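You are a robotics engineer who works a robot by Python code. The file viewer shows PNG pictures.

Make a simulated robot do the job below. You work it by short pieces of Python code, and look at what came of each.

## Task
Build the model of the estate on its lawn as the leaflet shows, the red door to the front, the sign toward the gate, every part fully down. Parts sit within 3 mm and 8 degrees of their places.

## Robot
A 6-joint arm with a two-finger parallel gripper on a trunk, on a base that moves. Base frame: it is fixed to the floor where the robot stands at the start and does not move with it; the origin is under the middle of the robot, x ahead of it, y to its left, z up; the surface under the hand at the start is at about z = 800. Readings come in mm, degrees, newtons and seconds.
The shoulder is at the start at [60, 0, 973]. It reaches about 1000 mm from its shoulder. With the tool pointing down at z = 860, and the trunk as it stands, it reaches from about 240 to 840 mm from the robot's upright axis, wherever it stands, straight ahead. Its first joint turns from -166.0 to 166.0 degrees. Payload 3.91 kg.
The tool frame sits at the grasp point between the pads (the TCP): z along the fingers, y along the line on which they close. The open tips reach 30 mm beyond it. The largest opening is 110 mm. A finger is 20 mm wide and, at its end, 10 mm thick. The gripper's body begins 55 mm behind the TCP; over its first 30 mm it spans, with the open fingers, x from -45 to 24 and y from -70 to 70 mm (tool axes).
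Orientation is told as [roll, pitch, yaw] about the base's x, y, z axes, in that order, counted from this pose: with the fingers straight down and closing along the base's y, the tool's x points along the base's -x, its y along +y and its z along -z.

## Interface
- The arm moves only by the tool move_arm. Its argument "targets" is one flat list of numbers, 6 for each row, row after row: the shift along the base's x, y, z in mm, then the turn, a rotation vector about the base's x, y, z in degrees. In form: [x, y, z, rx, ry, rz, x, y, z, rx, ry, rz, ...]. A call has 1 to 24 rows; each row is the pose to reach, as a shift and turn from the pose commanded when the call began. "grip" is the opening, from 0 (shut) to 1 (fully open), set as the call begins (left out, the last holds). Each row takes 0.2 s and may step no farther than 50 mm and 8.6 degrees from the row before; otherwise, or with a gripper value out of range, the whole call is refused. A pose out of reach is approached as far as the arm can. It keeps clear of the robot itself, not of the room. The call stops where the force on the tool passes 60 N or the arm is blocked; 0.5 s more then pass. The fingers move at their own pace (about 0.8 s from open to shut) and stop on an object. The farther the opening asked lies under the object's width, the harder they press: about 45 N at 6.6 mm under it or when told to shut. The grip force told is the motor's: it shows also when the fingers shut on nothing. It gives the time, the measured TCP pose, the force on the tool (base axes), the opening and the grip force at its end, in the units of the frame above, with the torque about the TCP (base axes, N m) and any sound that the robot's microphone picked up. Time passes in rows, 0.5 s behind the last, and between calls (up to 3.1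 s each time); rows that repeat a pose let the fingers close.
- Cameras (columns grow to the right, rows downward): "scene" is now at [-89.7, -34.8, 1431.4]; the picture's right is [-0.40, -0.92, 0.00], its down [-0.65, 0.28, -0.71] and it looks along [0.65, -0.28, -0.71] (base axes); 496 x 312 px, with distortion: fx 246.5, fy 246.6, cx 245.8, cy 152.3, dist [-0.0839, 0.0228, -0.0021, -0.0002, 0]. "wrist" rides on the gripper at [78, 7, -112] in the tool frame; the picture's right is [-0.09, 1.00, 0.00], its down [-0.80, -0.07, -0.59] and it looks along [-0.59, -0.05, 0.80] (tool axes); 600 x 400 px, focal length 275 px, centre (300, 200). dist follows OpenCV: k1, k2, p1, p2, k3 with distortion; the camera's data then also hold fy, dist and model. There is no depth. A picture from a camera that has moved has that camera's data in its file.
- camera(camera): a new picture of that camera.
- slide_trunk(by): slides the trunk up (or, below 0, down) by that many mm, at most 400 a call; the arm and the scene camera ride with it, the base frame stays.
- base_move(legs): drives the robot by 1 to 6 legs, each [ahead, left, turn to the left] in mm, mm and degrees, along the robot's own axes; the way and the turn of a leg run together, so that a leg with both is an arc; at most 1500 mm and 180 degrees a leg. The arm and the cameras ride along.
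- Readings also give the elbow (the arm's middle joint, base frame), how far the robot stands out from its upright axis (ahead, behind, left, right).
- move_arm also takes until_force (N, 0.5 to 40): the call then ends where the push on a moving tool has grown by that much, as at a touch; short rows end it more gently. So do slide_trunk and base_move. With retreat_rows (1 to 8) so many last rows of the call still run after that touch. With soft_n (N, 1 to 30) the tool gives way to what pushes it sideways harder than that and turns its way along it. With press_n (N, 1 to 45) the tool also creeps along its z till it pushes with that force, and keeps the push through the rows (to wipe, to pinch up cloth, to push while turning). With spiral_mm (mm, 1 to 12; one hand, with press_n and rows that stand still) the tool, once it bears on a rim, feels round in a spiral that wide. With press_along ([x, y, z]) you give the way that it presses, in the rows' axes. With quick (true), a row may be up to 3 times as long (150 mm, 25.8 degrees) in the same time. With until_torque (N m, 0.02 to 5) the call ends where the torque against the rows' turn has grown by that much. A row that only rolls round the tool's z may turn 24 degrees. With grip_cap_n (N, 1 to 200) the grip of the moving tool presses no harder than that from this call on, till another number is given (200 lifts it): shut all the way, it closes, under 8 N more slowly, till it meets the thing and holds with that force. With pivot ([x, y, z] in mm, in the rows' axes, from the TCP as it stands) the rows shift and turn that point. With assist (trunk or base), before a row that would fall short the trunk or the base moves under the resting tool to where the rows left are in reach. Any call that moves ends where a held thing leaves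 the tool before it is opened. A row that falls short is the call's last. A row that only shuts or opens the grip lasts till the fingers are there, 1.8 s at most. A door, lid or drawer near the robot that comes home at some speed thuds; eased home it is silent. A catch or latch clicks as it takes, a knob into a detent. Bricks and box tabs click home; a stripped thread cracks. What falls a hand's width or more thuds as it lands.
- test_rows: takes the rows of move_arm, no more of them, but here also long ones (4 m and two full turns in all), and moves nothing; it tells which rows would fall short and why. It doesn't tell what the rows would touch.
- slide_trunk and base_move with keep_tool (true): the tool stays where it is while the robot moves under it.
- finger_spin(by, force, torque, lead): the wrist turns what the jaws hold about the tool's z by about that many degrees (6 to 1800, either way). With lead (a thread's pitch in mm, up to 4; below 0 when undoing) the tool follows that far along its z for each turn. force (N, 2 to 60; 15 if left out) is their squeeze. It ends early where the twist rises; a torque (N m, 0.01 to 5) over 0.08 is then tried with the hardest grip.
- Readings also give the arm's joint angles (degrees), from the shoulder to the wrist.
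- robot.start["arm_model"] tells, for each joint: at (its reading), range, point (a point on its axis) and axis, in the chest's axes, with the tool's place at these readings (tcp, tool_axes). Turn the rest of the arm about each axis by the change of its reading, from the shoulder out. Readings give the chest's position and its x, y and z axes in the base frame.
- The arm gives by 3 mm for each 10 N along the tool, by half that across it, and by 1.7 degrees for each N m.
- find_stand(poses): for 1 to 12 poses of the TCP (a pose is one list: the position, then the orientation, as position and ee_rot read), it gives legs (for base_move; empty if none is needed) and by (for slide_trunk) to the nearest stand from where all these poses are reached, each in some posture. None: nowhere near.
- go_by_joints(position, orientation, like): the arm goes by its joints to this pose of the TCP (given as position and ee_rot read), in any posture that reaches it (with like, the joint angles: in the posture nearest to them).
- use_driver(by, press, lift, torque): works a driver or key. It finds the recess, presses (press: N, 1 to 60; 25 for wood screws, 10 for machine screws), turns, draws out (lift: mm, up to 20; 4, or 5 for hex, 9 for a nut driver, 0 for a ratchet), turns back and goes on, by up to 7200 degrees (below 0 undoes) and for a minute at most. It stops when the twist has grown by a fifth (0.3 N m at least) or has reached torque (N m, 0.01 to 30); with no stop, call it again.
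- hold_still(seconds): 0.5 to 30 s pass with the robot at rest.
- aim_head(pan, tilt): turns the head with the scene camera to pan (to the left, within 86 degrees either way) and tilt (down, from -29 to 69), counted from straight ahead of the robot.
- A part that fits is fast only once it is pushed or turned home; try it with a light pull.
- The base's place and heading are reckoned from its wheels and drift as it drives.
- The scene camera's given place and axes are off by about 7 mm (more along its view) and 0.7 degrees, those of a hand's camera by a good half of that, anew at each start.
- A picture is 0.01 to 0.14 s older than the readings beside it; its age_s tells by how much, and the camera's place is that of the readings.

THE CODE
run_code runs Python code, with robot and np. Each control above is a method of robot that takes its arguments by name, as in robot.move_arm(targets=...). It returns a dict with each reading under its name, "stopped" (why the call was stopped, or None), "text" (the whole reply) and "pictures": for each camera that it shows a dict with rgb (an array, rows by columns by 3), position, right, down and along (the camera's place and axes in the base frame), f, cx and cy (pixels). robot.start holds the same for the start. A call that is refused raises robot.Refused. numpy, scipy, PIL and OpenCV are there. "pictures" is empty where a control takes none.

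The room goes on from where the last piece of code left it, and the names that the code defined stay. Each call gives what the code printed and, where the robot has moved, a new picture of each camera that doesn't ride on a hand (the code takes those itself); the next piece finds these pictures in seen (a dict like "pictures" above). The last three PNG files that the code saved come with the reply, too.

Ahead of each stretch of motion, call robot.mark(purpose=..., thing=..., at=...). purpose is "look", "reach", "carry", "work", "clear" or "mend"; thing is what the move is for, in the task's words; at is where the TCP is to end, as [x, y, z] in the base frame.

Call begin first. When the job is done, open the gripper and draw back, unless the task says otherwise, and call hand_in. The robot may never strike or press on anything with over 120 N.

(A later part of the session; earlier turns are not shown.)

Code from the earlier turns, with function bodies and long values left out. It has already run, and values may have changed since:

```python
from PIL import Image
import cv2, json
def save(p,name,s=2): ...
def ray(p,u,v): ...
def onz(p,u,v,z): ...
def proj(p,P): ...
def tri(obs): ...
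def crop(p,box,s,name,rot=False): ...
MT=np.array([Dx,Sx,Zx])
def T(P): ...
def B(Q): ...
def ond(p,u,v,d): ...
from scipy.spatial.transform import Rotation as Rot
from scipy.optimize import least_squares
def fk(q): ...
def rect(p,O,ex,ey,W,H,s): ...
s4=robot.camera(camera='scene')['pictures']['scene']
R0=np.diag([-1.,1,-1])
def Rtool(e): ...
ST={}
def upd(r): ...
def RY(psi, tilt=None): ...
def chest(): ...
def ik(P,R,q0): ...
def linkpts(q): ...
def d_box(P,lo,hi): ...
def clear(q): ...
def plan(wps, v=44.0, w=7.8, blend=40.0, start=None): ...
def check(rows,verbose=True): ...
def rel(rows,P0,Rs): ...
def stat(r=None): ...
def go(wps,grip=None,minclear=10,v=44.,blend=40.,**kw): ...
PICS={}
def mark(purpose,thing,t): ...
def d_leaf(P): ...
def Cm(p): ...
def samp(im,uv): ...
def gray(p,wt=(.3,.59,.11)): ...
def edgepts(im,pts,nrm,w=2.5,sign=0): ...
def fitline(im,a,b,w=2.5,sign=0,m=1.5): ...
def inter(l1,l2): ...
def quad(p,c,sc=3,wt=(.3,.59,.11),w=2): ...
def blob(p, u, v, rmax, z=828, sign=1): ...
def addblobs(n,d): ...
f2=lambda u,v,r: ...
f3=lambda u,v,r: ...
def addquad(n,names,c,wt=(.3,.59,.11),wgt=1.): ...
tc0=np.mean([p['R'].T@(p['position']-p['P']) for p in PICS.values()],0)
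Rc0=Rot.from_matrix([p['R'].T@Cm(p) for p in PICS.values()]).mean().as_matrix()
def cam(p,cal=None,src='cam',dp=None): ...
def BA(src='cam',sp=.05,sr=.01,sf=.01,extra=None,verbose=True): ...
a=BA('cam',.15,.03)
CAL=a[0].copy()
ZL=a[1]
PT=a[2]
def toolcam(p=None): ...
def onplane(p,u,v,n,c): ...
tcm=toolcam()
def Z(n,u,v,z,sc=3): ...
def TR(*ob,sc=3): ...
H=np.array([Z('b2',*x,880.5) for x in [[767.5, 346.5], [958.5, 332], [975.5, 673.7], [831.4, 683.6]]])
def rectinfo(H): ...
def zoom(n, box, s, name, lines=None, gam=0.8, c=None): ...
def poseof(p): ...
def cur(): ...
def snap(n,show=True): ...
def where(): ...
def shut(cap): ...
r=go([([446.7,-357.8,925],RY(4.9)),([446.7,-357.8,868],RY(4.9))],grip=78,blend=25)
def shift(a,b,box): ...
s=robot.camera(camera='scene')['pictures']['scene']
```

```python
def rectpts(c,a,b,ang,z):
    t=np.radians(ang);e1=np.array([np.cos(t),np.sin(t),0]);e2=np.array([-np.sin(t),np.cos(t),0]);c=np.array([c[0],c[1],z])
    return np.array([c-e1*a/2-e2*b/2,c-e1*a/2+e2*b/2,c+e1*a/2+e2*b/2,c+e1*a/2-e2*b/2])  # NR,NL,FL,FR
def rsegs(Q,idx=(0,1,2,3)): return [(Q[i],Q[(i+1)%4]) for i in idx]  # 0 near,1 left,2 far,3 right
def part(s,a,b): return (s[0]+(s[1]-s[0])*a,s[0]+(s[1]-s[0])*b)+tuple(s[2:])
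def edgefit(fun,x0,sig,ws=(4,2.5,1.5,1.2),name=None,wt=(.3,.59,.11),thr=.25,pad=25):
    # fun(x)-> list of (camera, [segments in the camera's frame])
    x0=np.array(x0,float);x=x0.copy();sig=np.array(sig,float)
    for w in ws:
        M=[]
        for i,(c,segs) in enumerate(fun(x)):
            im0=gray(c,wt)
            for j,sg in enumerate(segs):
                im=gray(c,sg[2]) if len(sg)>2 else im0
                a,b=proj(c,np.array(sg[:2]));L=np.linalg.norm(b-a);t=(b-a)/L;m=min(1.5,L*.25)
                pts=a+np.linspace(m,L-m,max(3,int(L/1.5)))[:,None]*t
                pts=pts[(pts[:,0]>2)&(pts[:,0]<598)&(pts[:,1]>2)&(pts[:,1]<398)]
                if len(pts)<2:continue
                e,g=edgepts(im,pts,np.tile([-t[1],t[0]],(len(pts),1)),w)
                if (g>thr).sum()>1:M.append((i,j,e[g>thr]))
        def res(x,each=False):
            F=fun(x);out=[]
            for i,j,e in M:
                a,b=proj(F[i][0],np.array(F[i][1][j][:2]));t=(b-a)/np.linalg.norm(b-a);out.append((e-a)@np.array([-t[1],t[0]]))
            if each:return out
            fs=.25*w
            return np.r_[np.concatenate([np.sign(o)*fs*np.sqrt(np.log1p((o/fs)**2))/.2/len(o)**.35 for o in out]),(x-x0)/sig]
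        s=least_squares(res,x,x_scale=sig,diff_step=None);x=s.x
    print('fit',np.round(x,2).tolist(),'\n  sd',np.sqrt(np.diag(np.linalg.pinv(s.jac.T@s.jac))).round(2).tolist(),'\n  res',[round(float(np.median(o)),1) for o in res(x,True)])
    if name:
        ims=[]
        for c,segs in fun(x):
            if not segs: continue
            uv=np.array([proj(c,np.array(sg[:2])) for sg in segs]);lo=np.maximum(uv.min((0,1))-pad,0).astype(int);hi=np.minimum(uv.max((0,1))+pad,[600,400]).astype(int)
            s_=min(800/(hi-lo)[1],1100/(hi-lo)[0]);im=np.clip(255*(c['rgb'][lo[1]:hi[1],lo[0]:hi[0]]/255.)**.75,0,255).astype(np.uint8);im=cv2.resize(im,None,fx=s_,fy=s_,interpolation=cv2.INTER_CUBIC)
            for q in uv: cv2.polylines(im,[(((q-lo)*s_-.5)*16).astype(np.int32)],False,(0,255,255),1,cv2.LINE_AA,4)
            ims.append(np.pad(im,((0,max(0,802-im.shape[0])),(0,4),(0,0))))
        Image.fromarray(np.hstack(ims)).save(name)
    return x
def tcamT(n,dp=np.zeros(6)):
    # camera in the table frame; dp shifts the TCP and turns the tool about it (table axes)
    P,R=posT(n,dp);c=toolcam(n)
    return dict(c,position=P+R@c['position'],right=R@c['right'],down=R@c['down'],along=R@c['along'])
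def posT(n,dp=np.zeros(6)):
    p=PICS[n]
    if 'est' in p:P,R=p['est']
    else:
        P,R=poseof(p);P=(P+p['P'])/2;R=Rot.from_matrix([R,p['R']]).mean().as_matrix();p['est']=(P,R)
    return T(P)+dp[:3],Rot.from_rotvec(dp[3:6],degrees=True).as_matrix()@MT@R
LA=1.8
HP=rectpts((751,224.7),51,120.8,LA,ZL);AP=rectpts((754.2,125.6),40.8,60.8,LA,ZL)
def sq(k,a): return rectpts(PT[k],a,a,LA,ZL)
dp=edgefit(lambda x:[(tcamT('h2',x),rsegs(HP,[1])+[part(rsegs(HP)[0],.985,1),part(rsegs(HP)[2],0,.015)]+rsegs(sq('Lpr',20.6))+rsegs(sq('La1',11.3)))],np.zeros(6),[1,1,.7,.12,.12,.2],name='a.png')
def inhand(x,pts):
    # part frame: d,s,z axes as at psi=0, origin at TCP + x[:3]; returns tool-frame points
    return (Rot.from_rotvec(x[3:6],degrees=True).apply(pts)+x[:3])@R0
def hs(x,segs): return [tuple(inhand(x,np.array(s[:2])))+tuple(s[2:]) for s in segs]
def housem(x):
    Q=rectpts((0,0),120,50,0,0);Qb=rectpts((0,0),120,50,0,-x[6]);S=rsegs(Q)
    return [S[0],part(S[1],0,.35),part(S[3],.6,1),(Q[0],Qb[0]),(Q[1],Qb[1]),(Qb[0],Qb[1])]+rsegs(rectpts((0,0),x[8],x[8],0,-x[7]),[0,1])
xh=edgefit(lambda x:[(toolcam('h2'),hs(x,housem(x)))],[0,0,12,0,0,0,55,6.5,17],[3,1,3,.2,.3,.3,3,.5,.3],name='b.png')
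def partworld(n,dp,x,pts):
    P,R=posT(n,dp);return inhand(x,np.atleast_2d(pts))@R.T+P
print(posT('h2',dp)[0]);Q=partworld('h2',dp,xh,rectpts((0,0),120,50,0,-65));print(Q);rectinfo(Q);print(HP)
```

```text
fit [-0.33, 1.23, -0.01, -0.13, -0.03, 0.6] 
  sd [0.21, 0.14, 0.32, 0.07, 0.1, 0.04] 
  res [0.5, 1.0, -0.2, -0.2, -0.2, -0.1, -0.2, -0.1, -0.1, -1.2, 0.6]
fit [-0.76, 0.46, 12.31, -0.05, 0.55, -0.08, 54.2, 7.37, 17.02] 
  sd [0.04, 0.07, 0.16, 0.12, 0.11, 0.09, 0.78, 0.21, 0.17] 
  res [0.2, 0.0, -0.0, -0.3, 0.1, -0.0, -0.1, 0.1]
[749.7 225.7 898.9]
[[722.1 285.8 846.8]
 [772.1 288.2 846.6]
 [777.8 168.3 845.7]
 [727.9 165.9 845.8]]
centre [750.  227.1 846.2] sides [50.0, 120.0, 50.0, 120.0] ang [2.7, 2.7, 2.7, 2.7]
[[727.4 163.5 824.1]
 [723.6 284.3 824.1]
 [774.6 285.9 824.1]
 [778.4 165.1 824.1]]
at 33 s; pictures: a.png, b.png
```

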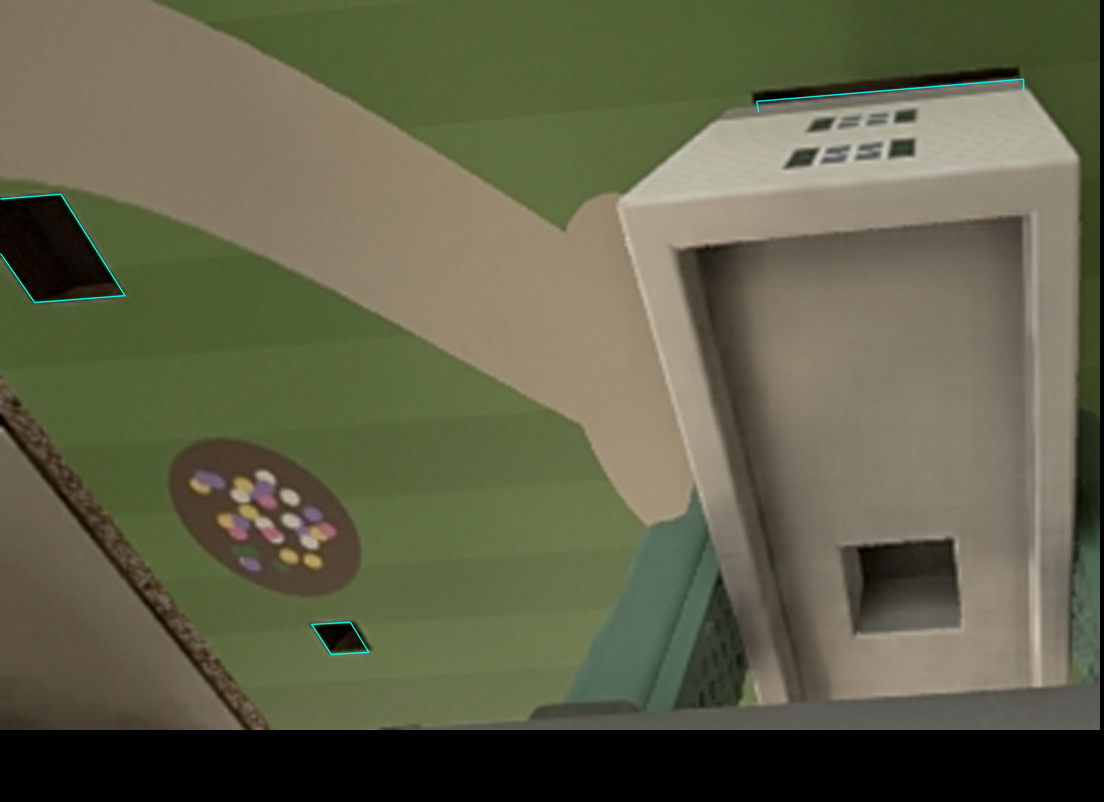

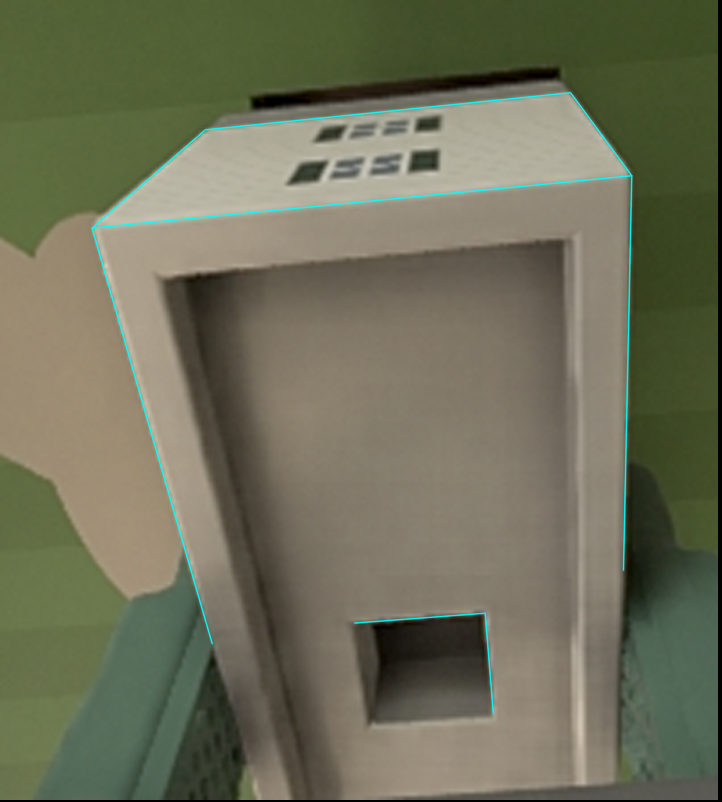

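```python
def edgefit(fun,x0,sig,ws=(4,2.5,1.5,1.2),name=None,wt=(.3,.59,.11),thr=.25,pad=25):
    x0=np.array(x0,float);x=x0.copy();sig=np.array(sig,float)
    for w in ws:
        M=[]
        for i,(c,segs) in enumerate(fun(x)):
            cache={}
            for j,sg in enumerate(segs):
                sign=sg[2] if len(sg)>2 else 0;k=tuple(sg[3]) if len(sg)>3 else wt
                if k not in cache:cache[k]=gray(c,k)
                a,b=proj(c,np.array(sg[:2]));L=np.linalg.norm(b-a);t=(b-a)/L;m=min(1.5,L*.25)
                pts=a+np.linspace(m,L-m,max(3,int(L/1.5)))[:,None]*t
                pts=pts[(pts[:,0]>2)&(pts[:,0]<598)&(pts[:,1]>2)&(pts[:,1]<398)]
                if len(pts)<2:continue
                e,g=edgepts(cache[k],pts,np.tile([-t[1],t[0]],(len(pts),1)),w,sign)
                if (g>thr).sum()>1:M.append((i,j,e[g>thr]))
        def res(y,each=False):
            F=fun(x0+y*sig);out=[]
            for i,j,e in M:
                a,b=proj(F[i][0],np.array(F[i][1][j][:2]));t=(b-a)/np.linalg.norm(b-a);out.append((e-a)@np.array([-t[1],t[0]]))
            if each:return out
            fs=.25*w
            return np.r_[np.concatenate([np.sign(o)*fs*np.sqrt(np.log1p((o/fs)**2))/.25/len(o)**.4 for o in out]),y]
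        s=least_squares(res,(x-x0)/sig);x=x0+s.x*sig
    print('fit',np.round(x,2).tolist(),'\n  sd',(np.sqrt(np.diag(np.linalg.pinv(s.jac.T@s.jac)))*sig).round(2).tolist(),'\n  res',[round(float(np.median(o)),1) for o in res(s.x,True)])
    if name: overlay(fun(x),name,pad)
    return x
def overlay(F,name,pad=25):
    ims=[]
    for c,segs in F:
        if not segs: continue
        uv=np.array([proj(c,np.array(sg[:2])) for sg in segs]);lo=np.maximum(uv.min((0,1))-pad,0).astype(int);hi=np.minimum(uv.max((0,1))+pad,[600,400]).astype(int)
        s_=min(700/(hi-lo)[1],900/(hi-lo)[0]);im=np.clip(255*(c['rgb'][lo[1]:hi[1],lo[0]:hi[0]]/255.)**.75,0,255).astype(np.uint8);im=cv2.resize(im,None,fx=s_,fy=s_,interpolation=cv2.INTER_CUBIC)
        for q in uv: cv2.polylines(im,[(((q-lo)*s_-.5)*16).astype(np.int32)],False,(0,255,255),1,cv2.LINE_AA,4)
        ims.append(im)
    h=max(i.shape[0] for i in ims)
    Image.fromarray(np.hstack([np.pad(im,((0,h-im.shape[0]),(0,4),(0,0))) for im in ims])).save(name)
def sg_(segs,sign,wt=None): return [tuple(s[:2])+(sign,)+((wt,) if wt else ()) for s in segs]
G=(0,1,0)
dp=edgefit(lambda x:[(tcamT('h2',x),sg_(rsegs(HP,[1])+[part(rsegs(HP)[0],.985,1),part(rsegs(HP)[2],0,.015)]+rsegs(sq('Lpr',20.6),[1,2,3])+rsegs(sq('La1',11.3)),-1,G))],np.zeros(6),[1,1,.7,.12,.12,.2],name='a.png')
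print(posT('h2',dp)[0]);Q=partworld('h2',dp,xh,rectpts((0,0),120,50,0,-65));print(Q);rectinfo(Q)
xh1=edgefit(lambda x:[(toolcam('h1'),hs(x,housem(x)))],[0,0,12,0,0,0,55,6.5,17],[3,1,3,.2,.3,.3,3,.5,.3])
xh0=edgefit(lambda x:[(toolcam('h0'),hs(x,housem(x)))],[0,0,12,0,0,0,55,6.5,17],[3,1,3,.2,.3,.3,3,.5,.3])
```

```text
fit [-0.09, -0.72, 0.34, -0.05, 0.05, -0.04] 
  sd [0.16, 0.15, 0.31, 0.09, 0.1, 0.04] 
  res [0.0, -0.1, -0.0, -0.2, -0.0, -0.3, -1.2, 0.2, -0.3, 0.4]
[750.  223.8 899.3]
[[723.  284.2 847.2]
 [772.9 286.  847. ]
 [777.3 166.1 845.9]
 [727.4 164.3 846.1]]
centre [750.2 225.2 846.6] sides [50.0, 120.0, 50.0, 120.0] ang [2.1, 2.1, 2.1, 2.1]
fit [-1.35, 0.54, 12.67, -0.04, -0.14, 0.01, 55.17, 7.2, 17.14] 
  sd [0.06, 0.09, 0.23, 0.15, 0.14, 0.12, 1.15, 0.27, 0.21] 
  res [-0.2, -0.2, -0.1, 0.2, -0.3, 0.0, -0.1, 0.0]
fit [-0.84, -0.93, 12.93, -0.06, -0.37, 0.18, 54.95, 7.14, 17.11] 
  sd [0.06, 0.1, 0.24, 0.16, 0.14, 0.12, 1.2, 0.28, 0.21] 
  res [-0.2, -0.4, -0.1, 0.3, -0.3, 0.0, -0.1, 0.1]
at 33 s; pictures: a.png
```

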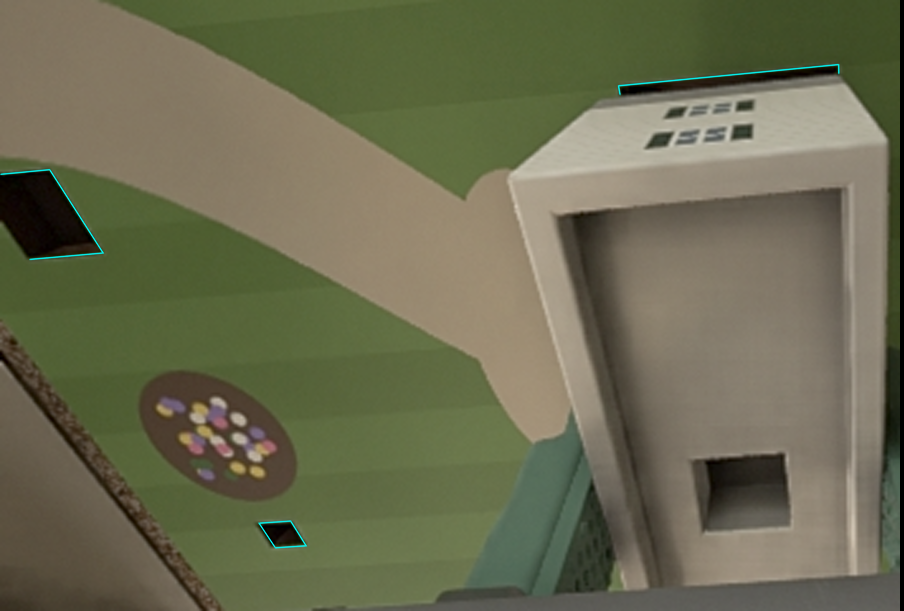

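```python
def corr(n,dp,x,ref,target,psi,tiltgain=1.):
    P,R=posT(n,dp);Rp=R@R0@Rot.from_rotvec(x[3:6],degrees=True).as_matrix()
    if psi is None: psi=Rot.from_matrix(Rp).as_euler('zyx',degrees=True)[0]
    rv=Rot.from_matrix(Rot.from_euler('z',psi,degrees=True).as_matrix()@Rp.T).as_rotvec(degrees=True);rv[:2]*=tiltgain
    X=partworld(n,dp,x,np.array(ref,float))[0];X2=P+Rot.from_rotvec(rv,degrees=True).apply(X-P)
    d=np.array(target,float)-X2;print('part at',np.round(X,2).tolist(),'shift',np.round(d,2).tolist(),'turn',np.round(rv,2).tolist());return d,rv
def rows_T(rows): return [float(v) for r in rows for v in np.r_[B(r[:3]),B(r[3:6]) if len(r)>3 else np.zeros(3)]]
def lower(d,rv,lead,extra=2.,F=5.,step=4.5):
    D=-d[2]+extra;n=int(np.ceil(D/step));rows=[]
    for z in np.linspace(0,D,n+1)[1:]:
        k=min(1,z/lead);rows.append([d[0]*k,d[1]*k,-z,*(np.array(rv)*k)])
    r=upd(robot.move_arm(targets=rows_T(rows),until_force=F));stat();where();return r
d,rv=corr('h2',dp,xh,[0,0,-65],[751,224.7,814],-88.2,.8)
lower(d,rv,10,extra=2,F=6);snap('h3')
```

```text
part at [750.15, 225.18, 846.58] shift [0.67, -0.09, -32.57] turn [-0.42, -0.19, -0.29]
t 35.2 T [753.1 224.8 865.4] rot [0.1, -0.5, -113.0] psi -88.1 F [-1.7 -0.1  0.3] tq [0.2, 0.07, 0.06] gap 49.7 gf 27.6 stop None
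  > joints allow a turn about the tool's z of: [70.0, -270.0]
  at [751.4, 224.12, 863.74] psi,ry,rx [-88.18, -0.15, -0.54]
at 35 s; pictures: scene, h3.png
```

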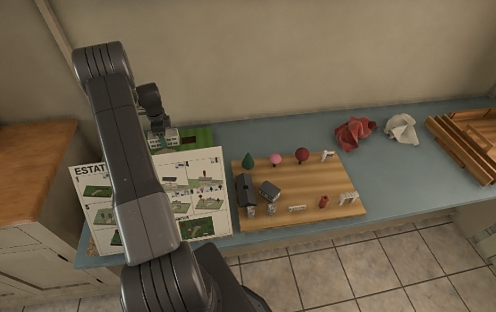

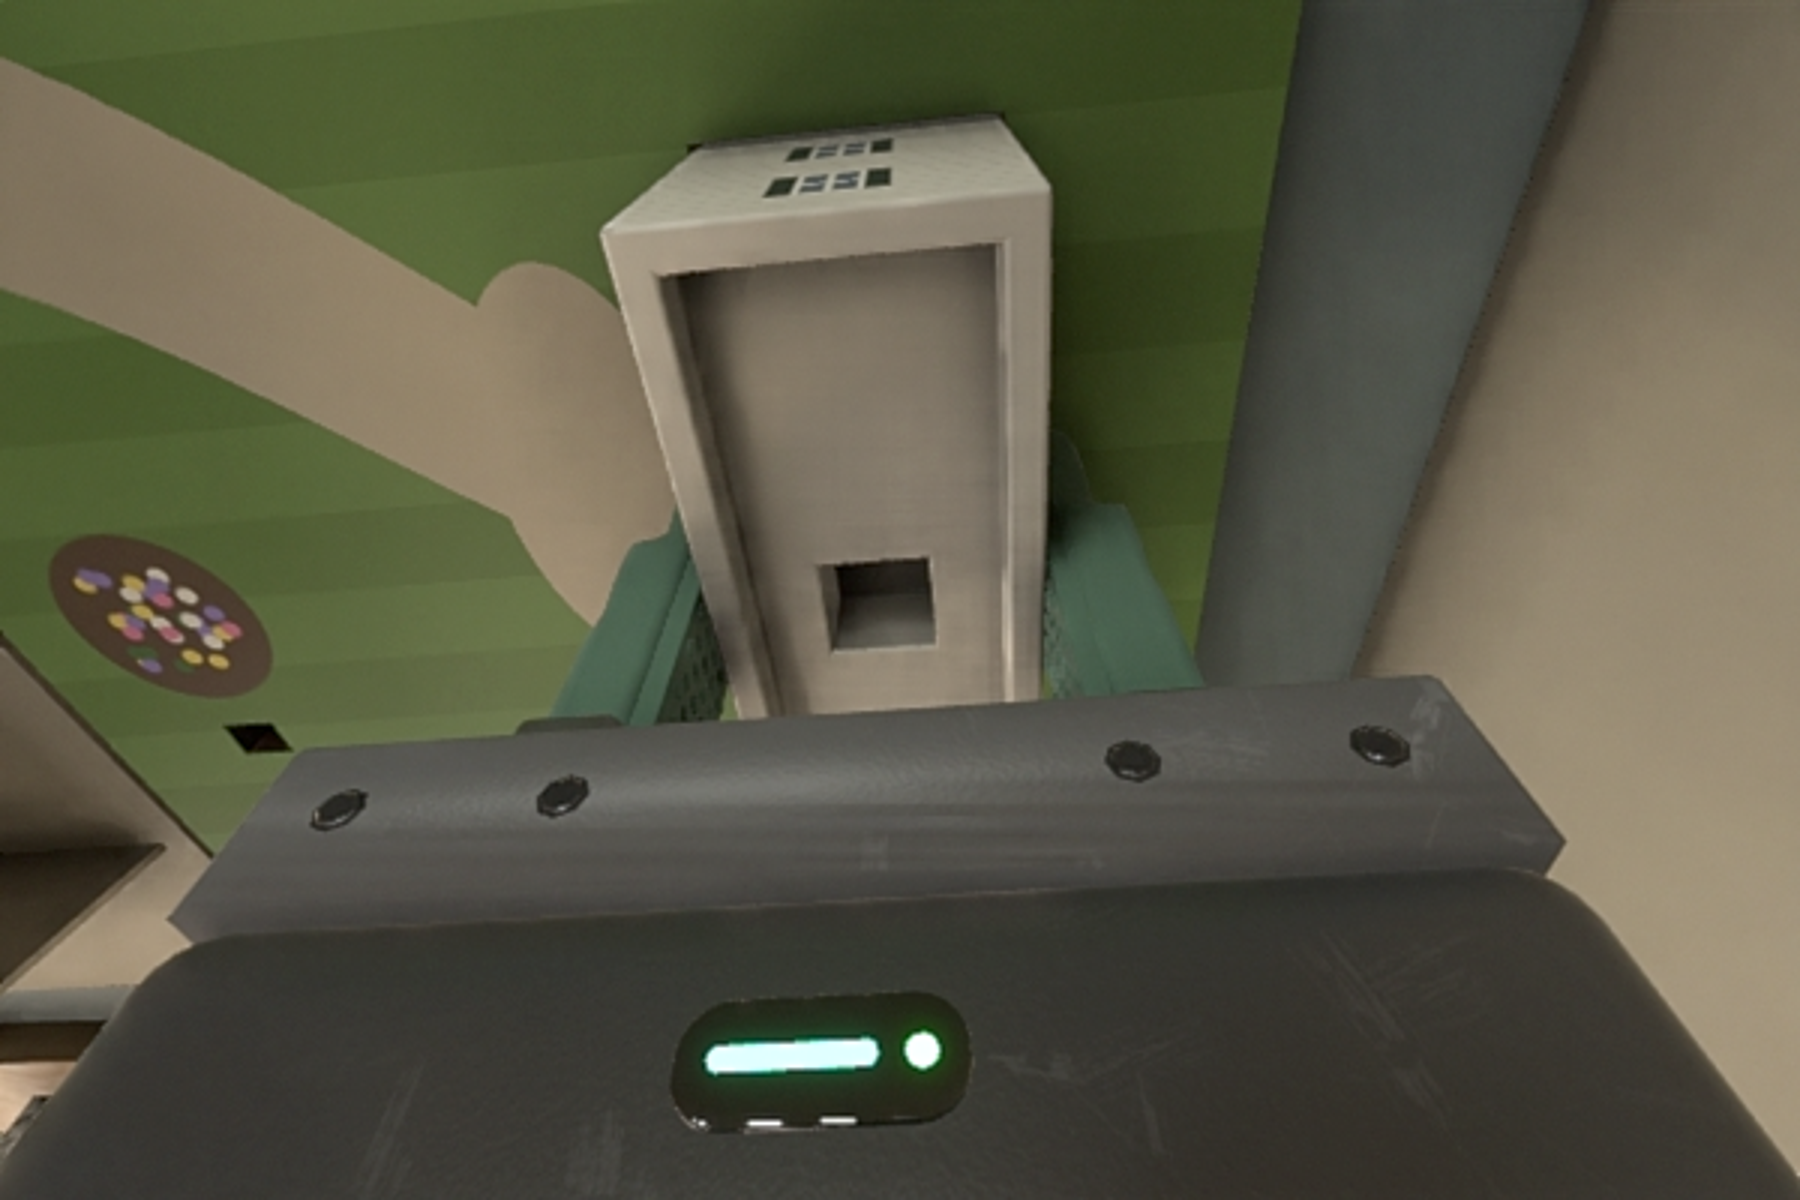

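```python
def home(D=4,F=7,step=1.):
    r=upd(robot.move_arm(targets=rows_T([[0,0,-z] for z in np.arange(step,D+.01,step)]),until_force=F));stat();where();return r
mark('work','the house',[751,224.7,863])
home(5,7);snap('h4',False)
print(shift('h3','h4',(40,520,300,760)),shift('h3','h4',(760,500,980,680)))
dp=edgefit(lambda x:[(tcamT('h4',x),sg_(rsegs(HP,[1])+[part(rsegs(HP)[0],.99,1),part(rsegs(HP)[2],0,.01)]+rsegs(sq('La1',11.3)),-1,G))],np.zeros(6),[1,1,.7,.12,.12,.2])
xh=edgefit(lambda x:[(toolcam('h4'),hs(x,housem(x)))],[0,0,12,0,0,0,55,6.5,17],[3,1,3,.2,.3,.3,3,.5,.3])
Q=partworld('h4',dp,xh,rectpts((0,0),120,50,0,0));print(Q);rectinfo(Q)
```

```text
t 36.7 T [753.4 224.8 865.2] rot [-0.1, -0.5, -113.1] psi -88.2 F [-0.1  0.3  0.5] tq [0.08, -0.04, 0.04] gap 49.7 gf 26.9 stop stopped in row 5: the force on the tool changed by as much as was asked; the commanded pose now lies on the row's line, as far along as the tool got
  > joints allow a turn about the tool's z of: [70.0, -270.0]
  > stopped in row 5: the force on the tool changed by as much as was asked; the commanded pose now lies on the row's line, as far along as the tool got
  at [750.56, 223.81, 864.63] psi,ry,rx [-88.2, 0.05, -0.31]
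[0.  0.1] [-0.  0.]
fit [-0.78, -1.63, 0.06, -0.01, -0.01, -0.13] 
  sd [0.15, 0.12, 0.36, 0.11, 0.1, 0.06] 
  res [-0.1, 0.0, -1.2, -1.2, 0.4, -0.1, 0.2]
fit [-0.87, 0.42, 12.43, -0.04, 0.39, -0.14, 54.69, 7.17, 17.11] 
  sd [0.09, 0.1, 0.22, 0.15, 0.17, 0.13, 1.14, 0.28, 0.21] 
  res [0.9, -0.2, 0.0, -0.2, -0.0, -0.0, -0.1, 0.1]
[[725.  283.  877.4]
 [775.  284.3 877.3]
 [778.2 164.3 877.4]
 [728.2 163.  877.5]]
centre [751.6 223.6 877.4] sides [50.0, 120.0, 50.0, 120.0] ang [1.5, 1.5, 1.5, 1.5]
at 37 s; pictures: scene
```

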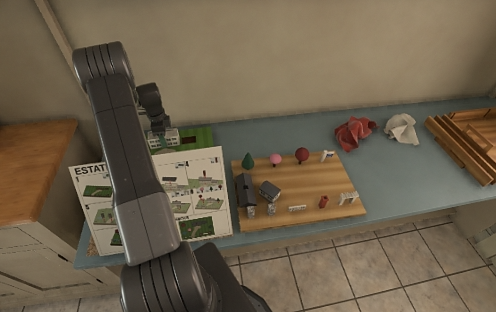

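```python
def cur():
    P,R=poseof(robot.camera(camera='wrist')['pictures']['wrist'])
    return (P+np.array(ST['position']))/2,Rot.from_matrix([R,Rtool(ST['ee_rot'])]).mean().as_matrix()
def release(g):
    r=upd(robot.move_arm(targets=[0]*6,grip=g/110.));stat()
mark('clear','the house',[751,224,960])
release(66)
mark('reach','the annex',[433,-151.5,862])
go([([751.5,224,975],RY(-88.2)),([620,-80,1010],RY(-10)),([420,-162,945],RY(40.6))],blend=45);where()
snap('n0')
s=robot.camera(camera='scene')['pictures']['scene'];crop(s,(100,90,260,190),8,'a.png')
```

```text
t 37.4 T [753.5 225.  865.3] rot [-0.1, -0.5, -113.1] psi -88.2 F [ 0.2 -0.2 -0.1] tq [-0.01, 0.03, 0.0] gap 65.7 gf 0.1 stop None
  > mean force: [-0.12, -0.13, -0.04]
  > joints allow a turn about the tool's z of: [70.0, -270.0]
rows 22 clear 15 ('glgr', 'wall', array([752. , 224.4, 881.9])) ikerr 0.0 jointmargin 50 q [ 58.6  41.9   0.  102.    0.1  36.  -74.3]
t 43.0 T [ 419.5 -162.2  944.5] rot [0.3, -0.1, 15.5] psi 40.4 F [ 0.4 -0.1  0.5] tq [-0.04, 0.01, -0.01] gap 65.7 gf 0.2 stop None
  > joints allow a turn about the tool's z of: [240.0, -100.0]
  at [419.42, -162.66, 944.77] psi,ry,rx [40.45, 0.09, 0.34]
at 43 s; pictures: scene, n0.png, a.png
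```

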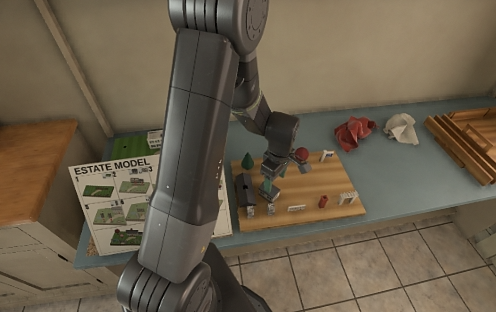

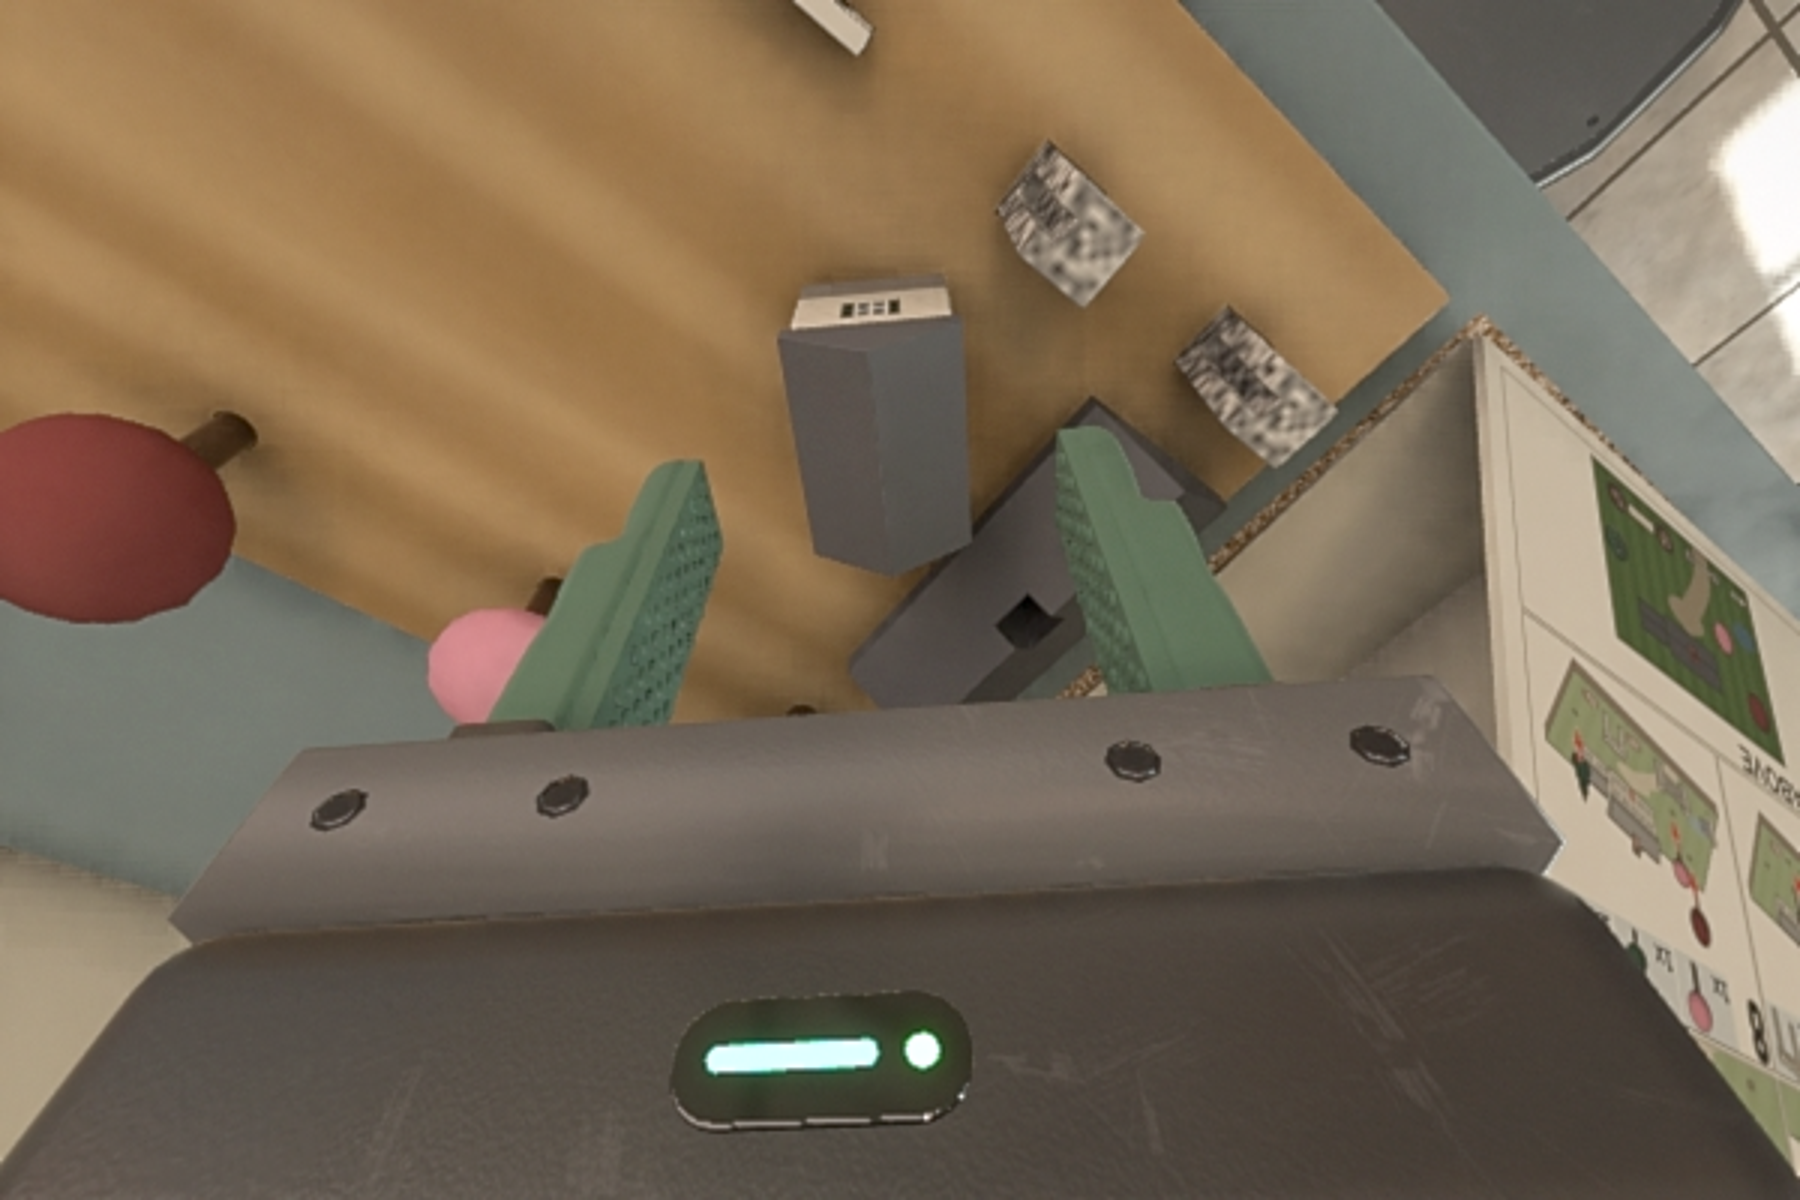

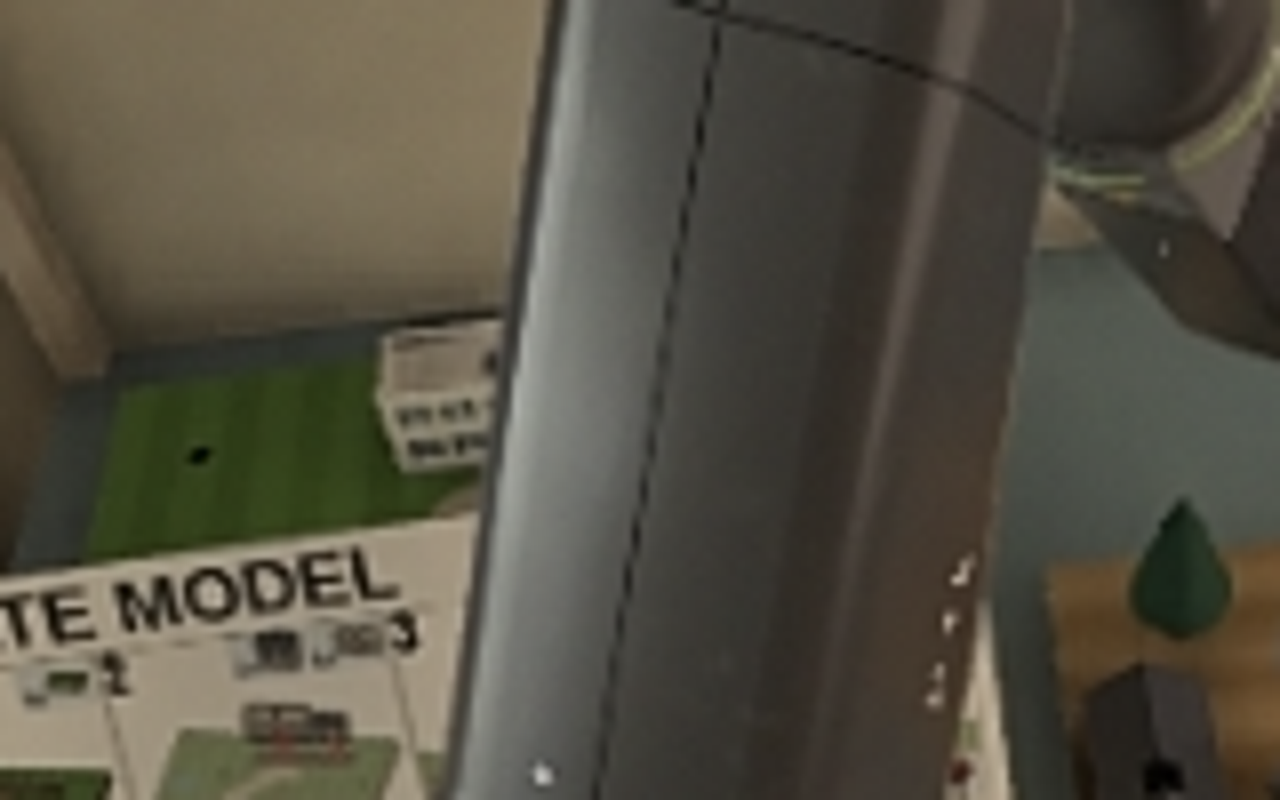

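```python
print(TR(('b1',915,212),('b2',1428,426),('n0',779,338)),TR(('b1',1022,95),('b2',1590,338),('n0',963,324)),TR(('b1',1043,352),('b2',1502,555),('n0',815,553)),TR(('b1',1150,257),('b2',1643,481),('n0',971,539)),TR(('b1',976,166),('b2',1544,405),('n0',868,351)),TR(('b1',1110,317),('b2',1598,543),('n0',892,576)))
print('bottom',TR(('b2',1378,375),('n0',802,286)),TR(('b2',1493,299),('n0',944,274)))
print('roof',TR(('b1',1186,76),('b2',1690,313),('n0',1092,412)),TR(('b1',1143,450),('b2',1512,625),('n0',852,677)),TR(('b2',1673,306),('n0',1093,397)),TR(('b1',1372,65),('n0',1226,505)),TR(('b1',1310,73),('n0',1186,492)))
print('pillar',TR(('b2',1746,187),('n0',1144,234)),TR(('b2',1703,267),('n0',1087,307)),TR(('b2',1560,155),('n0',1048,141)),TR(('b2',1526,227),('n0',996,211)))
print('board',Z('n0',1449,299,815),'maple',TR(('b1',672,546),('b2',1000,671),('n0',236,430)))
def place(x,segs):
    R=Rot.from_euler('z',x[3],degrees=True)
    return [tuple(R.apply(np.array(s[:2],float))+x[:3])+tuple(s[2:]) for s in segs]
def annexm(w=44,hr=15,hb=45,L=60):
    E=rectpts((0,0),L,w,0,0);r0=np.array([-L/2,0,hr]);r1=np.array([L/2,0,hr]);Bq=rectpts((0,0),60,40,0,-hb)
    return dict(sides=[(E[1],E[2]),(E[3],E[0])],far=[(E[2],r1),(r1,E[3])],near=[(E[0],r0),(r0,E[1])],ridge=[(r0,r1)],bot=[(Bq[0],Bq[1])])
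def fa(x):
    m=annexm(x[4],x[5],x[6])
    return [(tcamT('n0'),place(x,m['sides']+m['far']+m['bot'])),(tcamT('b1',x[7:13]),place(x,m['sides']+m['far'])),(tcamT('b2',x[13:19]),place(x,m['far']+m['ridge']+m['bot']))]
SP=[.5,.5,.5,.1,.1,.1]
xa=edgefit(fa,[433,-151.5,859,40.6,44,15,44]+[0]*12,[3,3,3,2,2,3,3]+SP*2,name='a.png',wt=(1,0,0))
```

```text
(array([ 423.7, -189.6,  857.7]), [0.7, 0.5, 0.9]) (array([ 394.8, -157. ,  862.5]), [0.8, 0.7, 0.5]) (array([ 468.6, -150.8,  862.9]), [0.9, 0.8, 1.2]) (array([ 441.1, -117.7,  862.1]), [1.3, 1.0, 1.2]) (array([ 409. , -172.6,  876.1]), [1.7, 0.9, 2.0]) (array([ 455.8, -132.8,  874.8]), [1.4, 0.5, 1.9])
bottom (array([ 420.4, -189.6,  823. ]), [0.0, 0.0]) (array([ 395.9, -159.3,  820.5]), [0.1, 0.1])
roof (array([ 398.3, -103.1,  831.9]), [0.4, 1.1, 1.5]) (array([ 523.2, -105.2,  833.2]), [0.6, 1.2, 1.1]) (array([ 397.5, -102.9,  824.5]), [0.3, 0.3]) (array([400.1, -43.7, 826.2]), [0.6, 0.6]) (array([398.8, -71.9, 848.1]), [0.0, 0.0])
pillar (array([ 355.5, -137.6,  864.2]), [0.5, 0.5]) (array([ 374.7, -137. ,  864. ]), [0.1, 0.1]) (array([ 354.6, -157.2,  820.5]), [0.6, 0.6]) (array([ 374.9, -157.3,  819. ]), [0.6, 0.6])
board [318.7 -35.4 815. ] maple (array([ 560.3, -309.1,  816.9]), [0.7, 0.8, 0.7])
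fit [432.45, -153.82, 862.29, 40.21, 43.69, 13.91, 46.15, -0.71, -0.68, -0.33, -0.09, 0.08, 0.04, 0.13, -0.32, -0.13, -0.05, -0.0, -0.03] 
  sd [0.4, 0.3, 0.84, 0.23, 0.27, 0.52, 0.71, 0.32, 0.3, 0.47, 0.09, 0.09, 0.1, 0.37, 0.44, 0.43, 0.08, 0.09, 0.08] 
  res [0.1, -0.1, -0.0, 0.1, -0.3, 0.1, 0.1, -0.2, -0.1, 0.0, 0.0, -0.0, 0.1]
at 43 s; pictures: a.png
```

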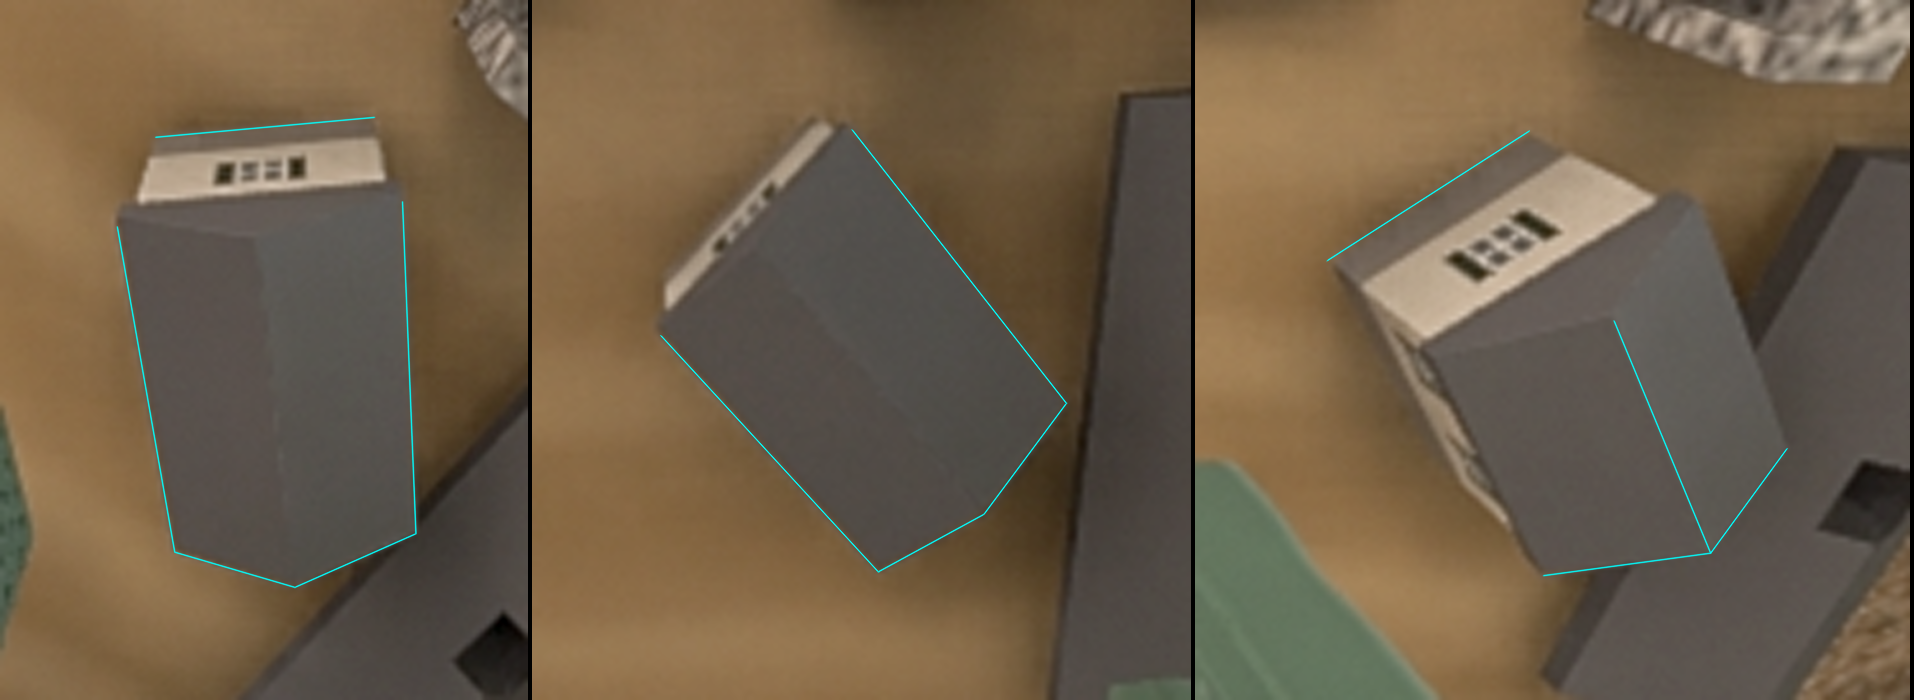

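```python
CAL[1]-=.5
print('fir tip',T(tri([(cam('b1'),1204/3,661/3),(s4,744/3,456/3)])[0]))
mark('reach','the annex',[432.6,-154.1,873])
go([([432.6,-154.1,912],RY(40.2)),([432.6,-154.1,873],RY(40.2))],grip=60,blend=15,v=30)
r=shut(25);snap('n1',False)
assert 38<r['finger_gap']<46
mark('carry','the annex',[754.2,125.6,869])
go([([433,-154,990],RY(40.2)),([620,-90,1015],RY(65)),([754.2,112,985],RY(91.8)),([754.2,125.0,940],RY(91.8))],blend=50);where()
snap('n2')
```

```text
fir tip [567.9 -99.3 909.7]
rows 5 clear 36 ('f0f1', 'leaflet', array([ 432.6, -154.1,  873. ])) ikerr 0.0 jointmargin 50 q [ 56.3  52.    0.  101.3  -0.1  26.6 -71.5]
t 44.4 T [ 433.4 -153.4  872.9] rot [0.1, 0.2, 15.5] psi 40.4 F [ 0.7 -1.   0.7] tq [-0.02, -0.03, 0.02] gap 59.9 gf 0.1 stop None
  > joints allow a turn about the tool's z of: [240.0, -100.0]
t 46.1 T [ 433.3 -153.2  873.1] rot [0.0, 0.1, 15.5] psi 40.4 F [-0.2 -0.7  0.1] tq [-0.02, -0.03, 0.0] gap 42.9 gf 22.2 stop None
  > mean force: [0.04, -0.08, 0.21]
  > joints allow a turn about the tool's z of: [240.0, -100.0]
rows 17 clear 14 ('glgr', 'wall', array([754.2, 125. , 940. ])) ikerr 0.0 jointmargin 50 q [ 19.   62.1   0.   57.   -0.1  60.9 -85.8]
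t 50.0 T [753.7 124.5 940.1] rot [-0.2, 0.0, 66.5] psi 91.4 F [ 0.6 -0.3 -0.8] tq [0.03, -0.01, -0.04] gap 42.9 gf 21.7 stop None
  > joints allow a turn about the tool's z of: [250.0, -80.0]
  at [753.74, 125.44, 939.31] psi,ry,rx [91.36, -0.16, -0.03]
at 50 s; pictures: scene, n2.png
```

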